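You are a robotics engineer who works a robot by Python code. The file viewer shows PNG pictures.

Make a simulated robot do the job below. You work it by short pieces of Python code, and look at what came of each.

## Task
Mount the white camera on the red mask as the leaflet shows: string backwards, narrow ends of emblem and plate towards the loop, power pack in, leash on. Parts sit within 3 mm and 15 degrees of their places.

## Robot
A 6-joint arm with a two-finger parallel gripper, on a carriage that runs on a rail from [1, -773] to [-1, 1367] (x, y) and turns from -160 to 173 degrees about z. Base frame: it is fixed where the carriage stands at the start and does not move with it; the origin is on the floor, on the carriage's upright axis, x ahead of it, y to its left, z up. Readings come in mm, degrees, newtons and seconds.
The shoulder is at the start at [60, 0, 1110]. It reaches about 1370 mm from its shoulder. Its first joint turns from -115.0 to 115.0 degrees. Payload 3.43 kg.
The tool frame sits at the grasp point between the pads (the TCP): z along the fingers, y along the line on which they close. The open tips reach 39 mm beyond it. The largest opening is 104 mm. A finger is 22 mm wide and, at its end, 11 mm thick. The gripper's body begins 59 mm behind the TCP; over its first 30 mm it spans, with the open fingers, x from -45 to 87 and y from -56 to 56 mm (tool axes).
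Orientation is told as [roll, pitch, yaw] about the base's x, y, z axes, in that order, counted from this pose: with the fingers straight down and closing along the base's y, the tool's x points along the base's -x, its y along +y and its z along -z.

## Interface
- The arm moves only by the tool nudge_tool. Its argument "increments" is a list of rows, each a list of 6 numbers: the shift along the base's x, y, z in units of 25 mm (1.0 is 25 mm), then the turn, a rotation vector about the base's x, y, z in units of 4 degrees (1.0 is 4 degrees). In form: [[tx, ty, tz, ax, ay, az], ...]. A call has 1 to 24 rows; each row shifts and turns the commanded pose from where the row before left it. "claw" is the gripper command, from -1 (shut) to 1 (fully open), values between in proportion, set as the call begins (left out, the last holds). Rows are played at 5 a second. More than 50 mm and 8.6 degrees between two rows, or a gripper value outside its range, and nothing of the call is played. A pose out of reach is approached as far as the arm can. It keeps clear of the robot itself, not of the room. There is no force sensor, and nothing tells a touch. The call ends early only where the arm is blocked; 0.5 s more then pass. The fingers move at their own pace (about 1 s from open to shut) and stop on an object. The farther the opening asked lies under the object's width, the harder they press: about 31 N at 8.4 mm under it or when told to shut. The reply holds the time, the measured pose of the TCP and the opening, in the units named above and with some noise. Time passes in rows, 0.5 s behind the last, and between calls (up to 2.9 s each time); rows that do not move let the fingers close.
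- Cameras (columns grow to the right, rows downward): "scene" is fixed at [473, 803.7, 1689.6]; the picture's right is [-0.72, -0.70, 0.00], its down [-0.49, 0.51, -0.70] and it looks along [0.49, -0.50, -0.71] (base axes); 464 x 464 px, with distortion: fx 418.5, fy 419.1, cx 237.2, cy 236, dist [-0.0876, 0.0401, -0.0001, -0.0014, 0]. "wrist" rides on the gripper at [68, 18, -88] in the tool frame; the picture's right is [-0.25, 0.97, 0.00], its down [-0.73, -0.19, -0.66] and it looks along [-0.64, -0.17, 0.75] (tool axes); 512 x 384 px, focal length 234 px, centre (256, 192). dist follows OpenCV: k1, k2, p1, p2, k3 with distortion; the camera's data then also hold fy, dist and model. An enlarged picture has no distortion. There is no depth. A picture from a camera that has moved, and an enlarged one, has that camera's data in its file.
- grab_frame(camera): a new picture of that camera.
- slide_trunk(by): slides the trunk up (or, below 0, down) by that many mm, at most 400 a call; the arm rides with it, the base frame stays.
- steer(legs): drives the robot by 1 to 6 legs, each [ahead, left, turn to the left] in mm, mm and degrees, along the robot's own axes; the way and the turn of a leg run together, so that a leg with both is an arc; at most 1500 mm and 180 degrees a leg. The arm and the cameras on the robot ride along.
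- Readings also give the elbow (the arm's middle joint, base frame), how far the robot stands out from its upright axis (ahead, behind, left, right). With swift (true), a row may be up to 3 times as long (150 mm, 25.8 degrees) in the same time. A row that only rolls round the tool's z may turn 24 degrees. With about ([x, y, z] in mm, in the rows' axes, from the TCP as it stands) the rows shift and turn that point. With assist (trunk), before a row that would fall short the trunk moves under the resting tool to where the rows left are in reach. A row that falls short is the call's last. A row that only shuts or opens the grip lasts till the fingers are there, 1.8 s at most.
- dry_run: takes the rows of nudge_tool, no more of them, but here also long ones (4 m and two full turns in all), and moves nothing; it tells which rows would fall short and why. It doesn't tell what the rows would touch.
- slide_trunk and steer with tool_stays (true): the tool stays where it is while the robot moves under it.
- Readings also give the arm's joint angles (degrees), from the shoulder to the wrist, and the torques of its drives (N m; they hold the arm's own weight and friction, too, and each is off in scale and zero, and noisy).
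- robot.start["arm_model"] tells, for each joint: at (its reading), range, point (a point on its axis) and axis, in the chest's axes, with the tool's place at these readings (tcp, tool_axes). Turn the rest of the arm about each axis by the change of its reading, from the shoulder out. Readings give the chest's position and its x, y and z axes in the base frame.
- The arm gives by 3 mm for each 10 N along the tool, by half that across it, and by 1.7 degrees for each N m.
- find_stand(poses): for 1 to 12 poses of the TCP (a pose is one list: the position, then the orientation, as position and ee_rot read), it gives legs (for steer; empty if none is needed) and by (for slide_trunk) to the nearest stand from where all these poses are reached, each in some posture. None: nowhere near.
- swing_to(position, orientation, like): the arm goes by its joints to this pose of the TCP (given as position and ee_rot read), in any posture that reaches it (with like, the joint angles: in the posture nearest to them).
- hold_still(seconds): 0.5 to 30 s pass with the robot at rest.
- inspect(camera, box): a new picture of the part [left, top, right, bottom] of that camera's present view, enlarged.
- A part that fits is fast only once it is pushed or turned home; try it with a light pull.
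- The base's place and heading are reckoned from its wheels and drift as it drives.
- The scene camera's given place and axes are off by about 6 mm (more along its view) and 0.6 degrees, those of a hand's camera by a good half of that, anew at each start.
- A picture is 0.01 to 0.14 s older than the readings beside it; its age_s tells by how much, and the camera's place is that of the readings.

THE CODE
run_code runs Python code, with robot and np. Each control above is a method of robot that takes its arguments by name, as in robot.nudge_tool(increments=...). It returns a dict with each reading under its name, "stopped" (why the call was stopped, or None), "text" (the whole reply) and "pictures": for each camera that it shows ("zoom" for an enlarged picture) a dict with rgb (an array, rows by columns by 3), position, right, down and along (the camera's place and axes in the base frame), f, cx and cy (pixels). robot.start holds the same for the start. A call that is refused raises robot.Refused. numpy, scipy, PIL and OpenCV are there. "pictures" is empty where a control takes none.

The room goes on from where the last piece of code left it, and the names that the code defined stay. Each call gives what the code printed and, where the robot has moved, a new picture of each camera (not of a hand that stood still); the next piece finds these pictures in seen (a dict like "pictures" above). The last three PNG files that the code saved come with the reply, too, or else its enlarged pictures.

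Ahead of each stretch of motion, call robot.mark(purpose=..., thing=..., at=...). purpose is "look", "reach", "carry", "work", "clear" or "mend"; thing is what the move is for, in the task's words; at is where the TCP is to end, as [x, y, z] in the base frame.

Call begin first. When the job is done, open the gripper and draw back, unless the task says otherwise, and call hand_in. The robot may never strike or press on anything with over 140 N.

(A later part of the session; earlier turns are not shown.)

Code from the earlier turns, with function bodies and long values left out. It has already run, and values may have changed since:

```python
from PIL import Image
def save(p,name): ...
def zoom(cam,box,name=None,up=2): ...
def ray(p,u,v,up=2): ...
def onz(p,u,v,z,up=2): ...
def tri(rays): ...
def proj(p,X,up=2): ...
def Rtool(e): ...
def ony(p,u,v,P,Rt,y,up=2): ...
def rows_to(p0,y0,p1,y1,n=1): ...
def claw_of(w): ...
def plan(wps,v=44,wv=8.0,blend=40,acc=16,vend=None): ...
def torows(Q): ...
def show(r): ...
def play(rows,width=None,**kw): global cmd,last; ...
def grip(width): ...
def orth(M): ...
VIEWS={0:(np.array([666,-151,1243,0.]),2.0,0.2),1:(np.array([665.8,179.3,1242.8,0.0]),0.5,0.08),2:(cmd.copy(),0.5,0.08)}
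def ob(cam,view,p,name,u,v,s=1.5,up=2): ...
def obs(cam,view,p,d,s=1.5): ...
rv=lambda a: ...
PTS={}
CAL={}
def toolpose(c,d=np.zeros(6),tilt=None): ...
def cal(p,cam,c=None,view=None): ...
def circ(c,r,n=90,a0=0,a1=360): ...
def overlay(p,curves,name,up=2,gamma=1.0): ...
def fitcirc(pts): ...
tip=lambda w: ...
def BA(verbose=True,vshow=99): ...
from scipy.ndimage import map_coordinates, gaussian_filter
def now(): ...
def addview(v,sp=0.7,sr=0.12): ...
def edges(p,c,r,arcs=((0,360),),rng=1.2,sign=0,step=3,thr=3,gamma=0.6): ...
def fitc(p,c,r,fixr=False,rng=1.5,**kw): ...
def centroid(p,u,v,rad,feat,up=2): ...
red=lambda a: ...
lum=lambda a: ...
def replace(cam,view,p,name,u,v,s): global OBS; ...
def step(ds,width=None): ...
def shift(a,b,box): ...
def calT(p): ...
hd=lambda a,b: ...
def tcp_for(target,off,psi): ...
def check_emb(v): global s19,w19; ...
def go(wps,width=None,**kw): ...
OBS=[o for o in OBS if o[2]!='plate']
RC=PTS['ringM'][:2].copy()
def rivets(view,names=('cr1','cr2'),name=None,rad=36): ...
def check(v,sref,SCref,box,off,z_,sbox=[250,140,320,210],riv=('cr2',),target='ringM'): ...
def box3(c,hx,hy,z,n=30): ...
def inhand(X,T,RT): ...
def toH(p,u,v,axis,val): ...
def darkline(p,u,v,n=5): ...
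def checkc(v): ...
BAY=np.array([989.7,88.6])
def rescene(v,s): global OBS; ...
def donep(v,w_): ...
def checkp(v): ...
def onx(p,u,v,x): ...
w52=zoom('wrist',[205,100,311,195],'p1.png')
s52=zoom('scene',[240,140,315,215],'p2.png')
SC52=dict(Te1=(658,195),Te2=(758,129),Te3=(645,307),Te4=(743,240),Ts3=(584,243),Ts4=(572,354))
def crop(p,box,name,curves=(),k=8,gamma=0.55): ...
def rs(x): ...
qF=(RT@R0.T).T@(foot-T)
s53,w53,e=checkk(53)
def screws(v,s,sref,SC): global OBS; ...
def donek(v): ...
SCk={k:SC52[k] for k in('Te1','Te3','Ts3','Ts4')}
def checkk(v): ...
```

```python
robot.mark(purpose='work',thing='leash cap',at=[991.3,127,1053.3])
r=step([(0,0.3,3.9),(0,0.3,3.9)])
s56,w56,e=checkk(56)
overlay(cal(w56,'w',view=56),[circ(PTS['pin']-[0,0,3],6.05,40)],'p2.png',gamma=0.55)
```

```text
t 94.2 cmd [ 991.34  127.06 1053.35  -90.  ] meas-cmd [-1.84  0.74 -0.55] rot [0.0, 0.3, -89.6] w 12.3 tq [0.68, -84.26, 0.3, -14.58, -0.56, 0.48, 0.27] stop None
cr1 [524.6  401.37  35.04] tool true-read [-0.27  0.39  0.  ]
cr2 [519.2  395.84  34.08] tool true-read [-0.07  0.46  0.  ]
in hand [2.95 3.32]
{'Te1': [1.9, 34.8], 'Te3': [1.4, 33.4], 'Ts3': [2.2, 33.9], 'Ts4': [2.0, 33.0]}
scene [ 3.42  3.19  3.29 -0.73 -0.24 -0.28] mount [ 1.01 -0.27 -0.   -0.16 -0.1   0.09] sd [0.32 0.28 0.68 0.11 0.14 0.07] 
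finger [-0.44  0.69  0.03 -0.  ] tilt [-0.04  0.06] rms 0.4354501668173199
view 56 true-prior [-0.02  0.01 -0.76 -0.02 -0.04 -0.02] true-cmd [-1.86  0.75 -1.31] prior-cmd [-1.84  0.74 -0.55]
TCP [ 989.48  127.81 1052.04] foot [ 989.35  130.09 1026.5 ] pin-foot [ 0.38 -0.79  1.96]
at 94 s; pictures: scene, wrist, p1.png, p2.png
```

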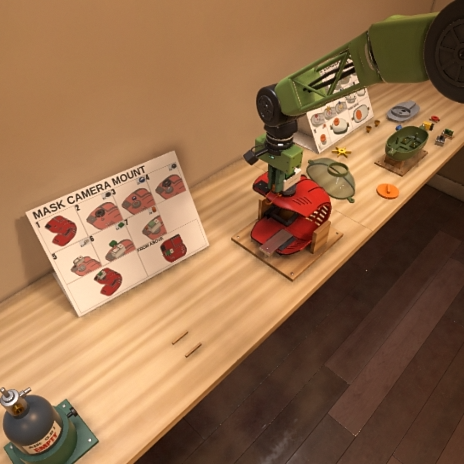

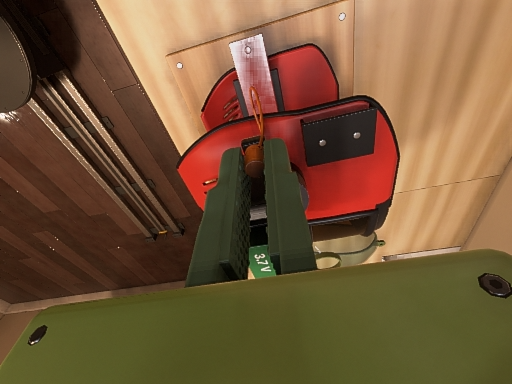

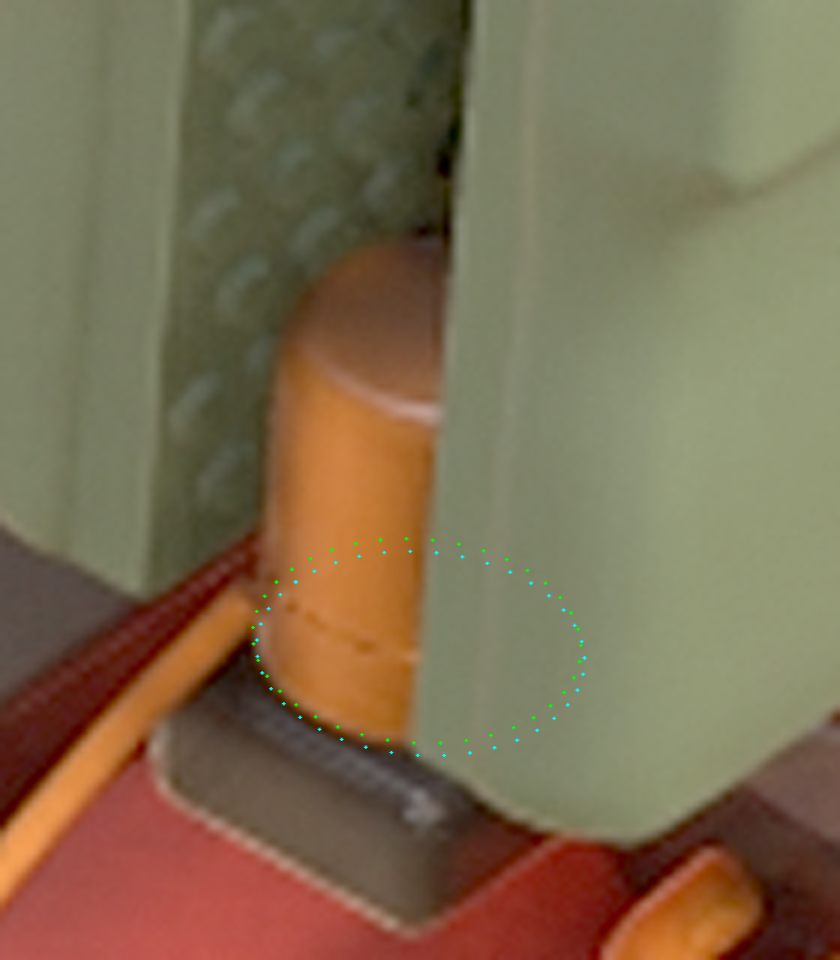

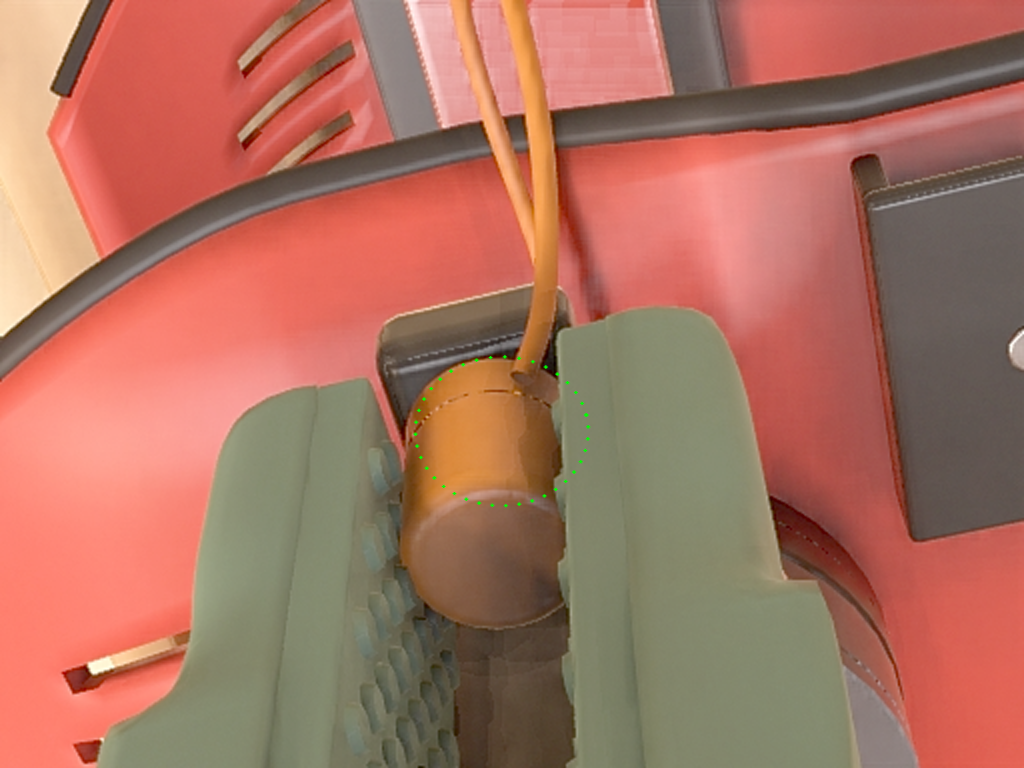

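```python
robot.mark(purpose='clear',thing='leash cap',at=[930,150,1200])
grip(24)
r=go([[991.3,128.5,1130,-90],[930,150,1200,-90]],width=104,v=40,acc=12,blend=40)
f1=zoom('scene',[255,155,310,210],'p1.png')
f2=zoom('wrist',[215,85,345,185],'p2.png')
```

```text
t 94.9 cmd [ 991.34  127.06 1053.35  -90.  ] meas-cmd [-1.34 -0.16  1.25] rot [0.1, 0.1, -89.7] w 24.0 tq [-0.52, -78.25, -0.45, -13.57, -0.13, 0.2, 0.32] stop None
8 rows False
t 96.9 cmd [ 930.  150. 1200.  -90.] meas-cmd [-0.6  0.   1. ] rot [0.1, 0.1, -89.7] w 103.9 tq [0.12, -68.33, 0.7, -13.27, 0.02, 0.08, 0.27] stop None
at 97 s; pictures: scene, wrist, p1.png, p2.png
```

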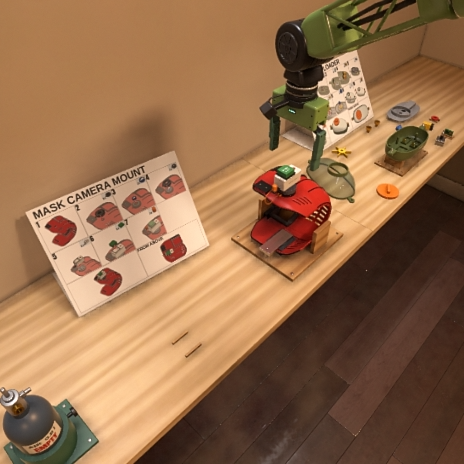

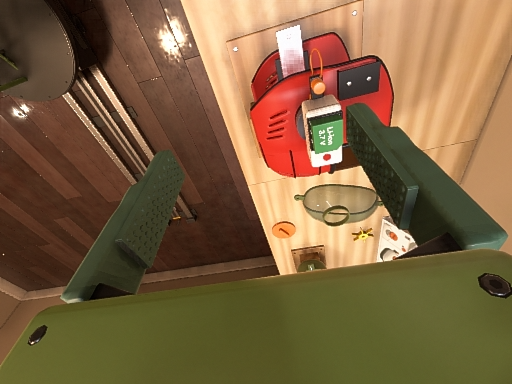

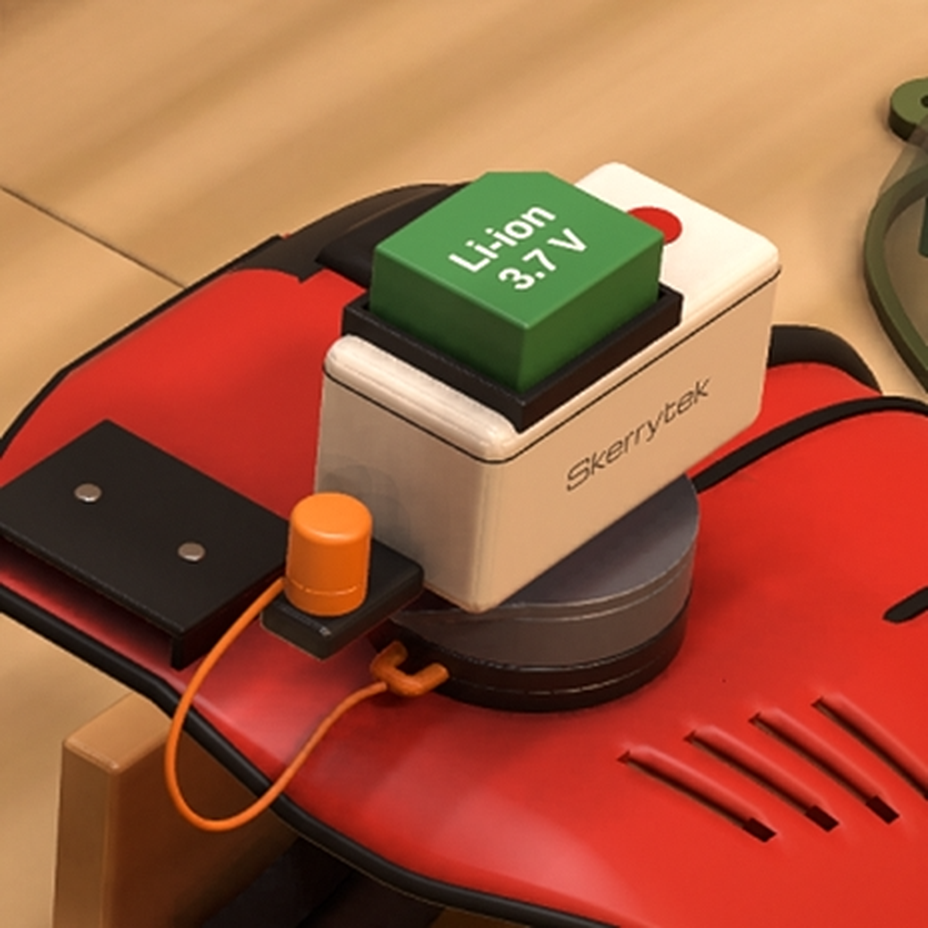

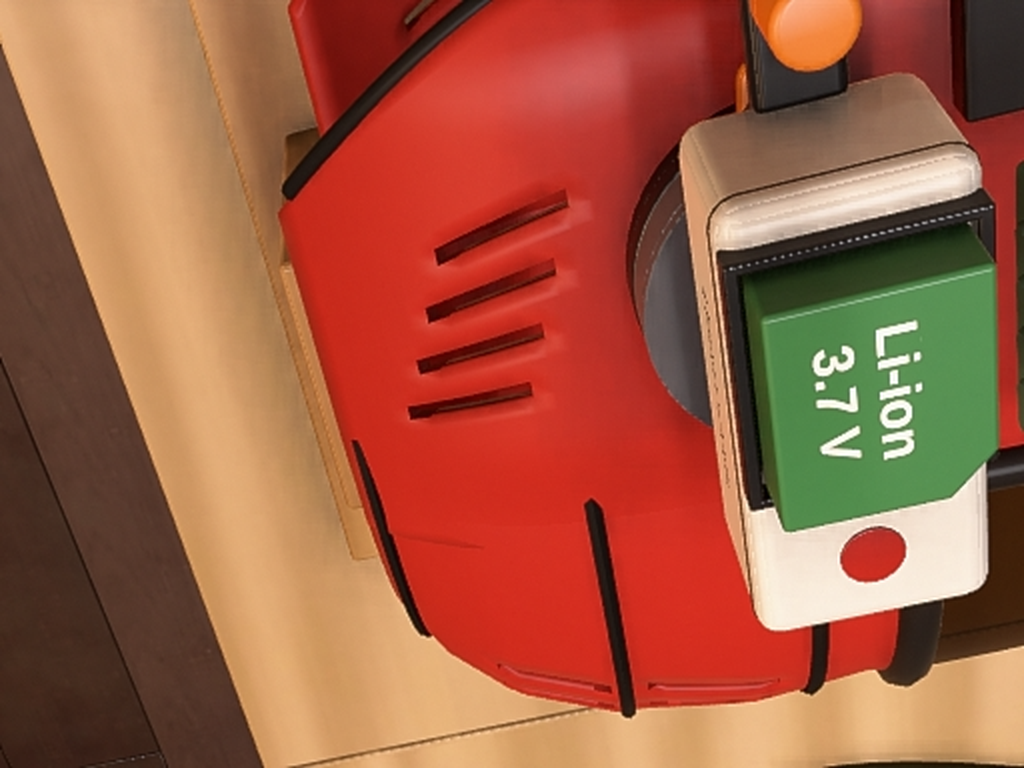

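```python
F1=cal(f1,'s'); f3=zoom('wrist',[275,45,361,115]); F3=cal(f3,'w',now())
cur=[circ(PTS['pin']-[0,0,2.7],6.05,40),circ(PTS['pin']+[0,0,11.3],6.05,40),box3(BAY,14.95,16.9,1068.9),circ([*RC,1014.2],26.1),circ([*RC,992.6],26.1)]
overlay(F1,cur,'p1.png',gamma=0.7); overlay(F3,cur[:2],'p2.png',gamma=0.7)
a=np.asarray(robot.start['pictures']['scene']['rgb'],float); b=np.asarray(seen['scene']['rgb'],float); b=b*np.median(a,axis=(0,1))/np.median(b,axis=(0,1))
Image.fromarray(np.clip(np.abs(a-b)*3,0,255).astype(np.uint8)).resize((928,928)).save('p3.png')
```

```text
at 97 s; pictures: p1.png, p2.png, p3.png
```

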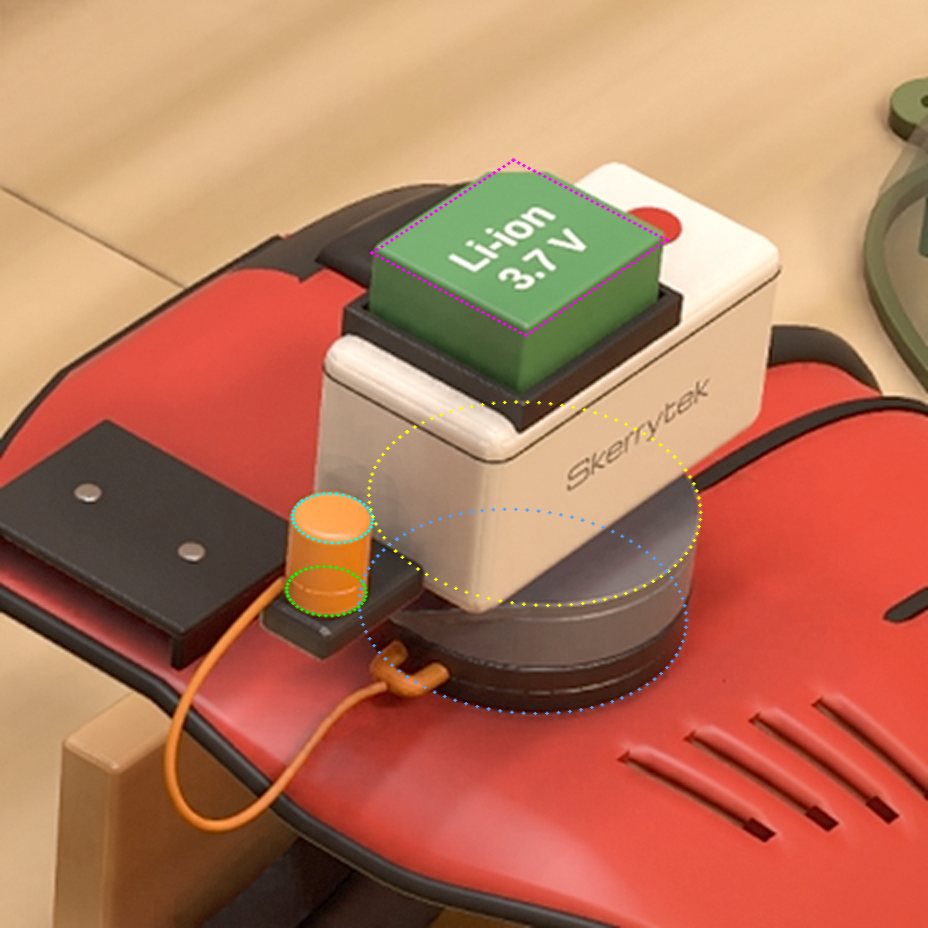

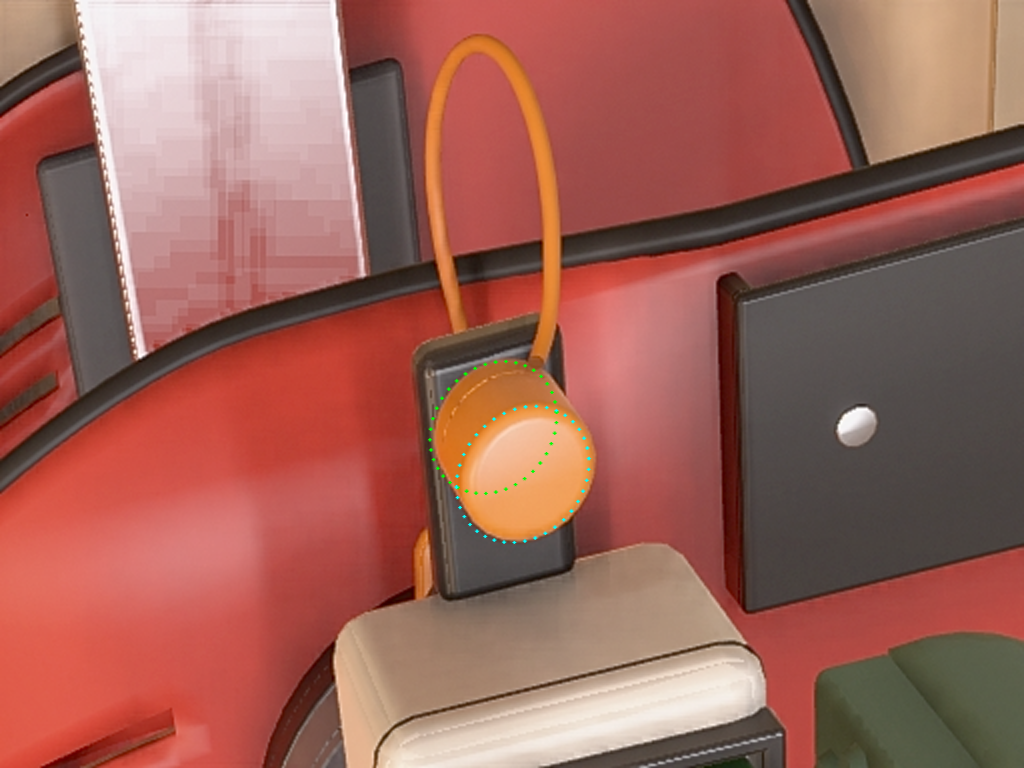

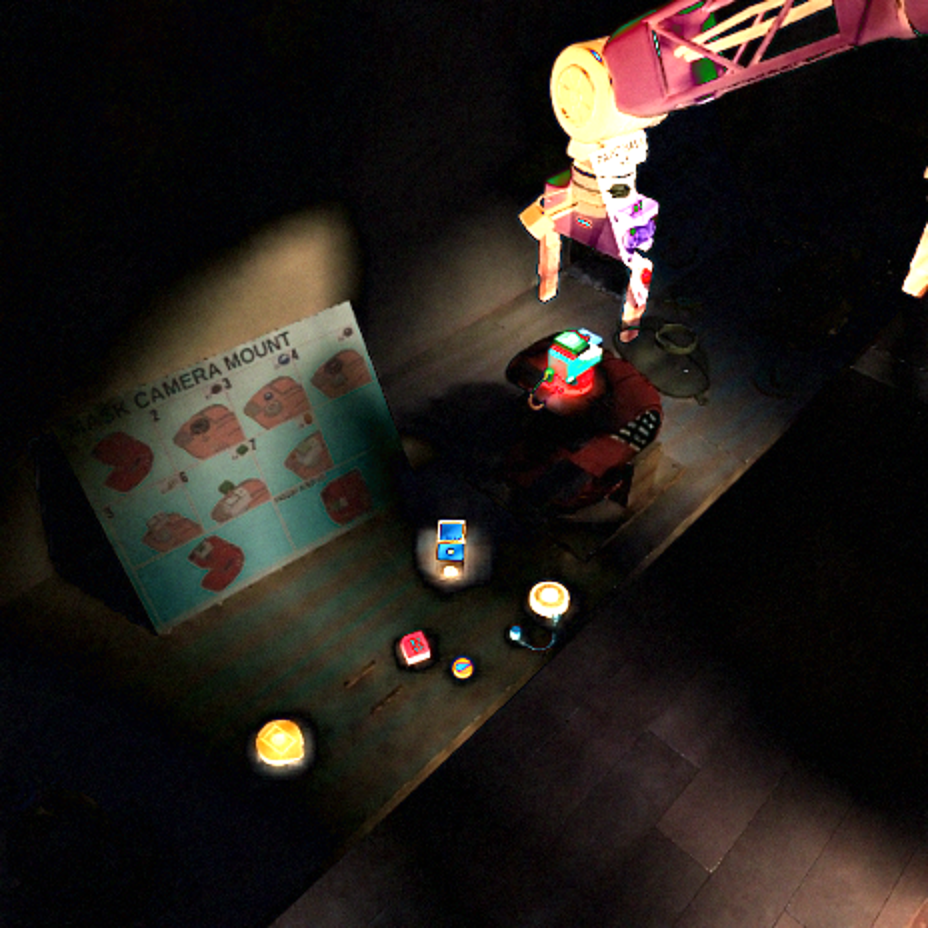

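Request:
hand_in()

```text
Handed in.
```

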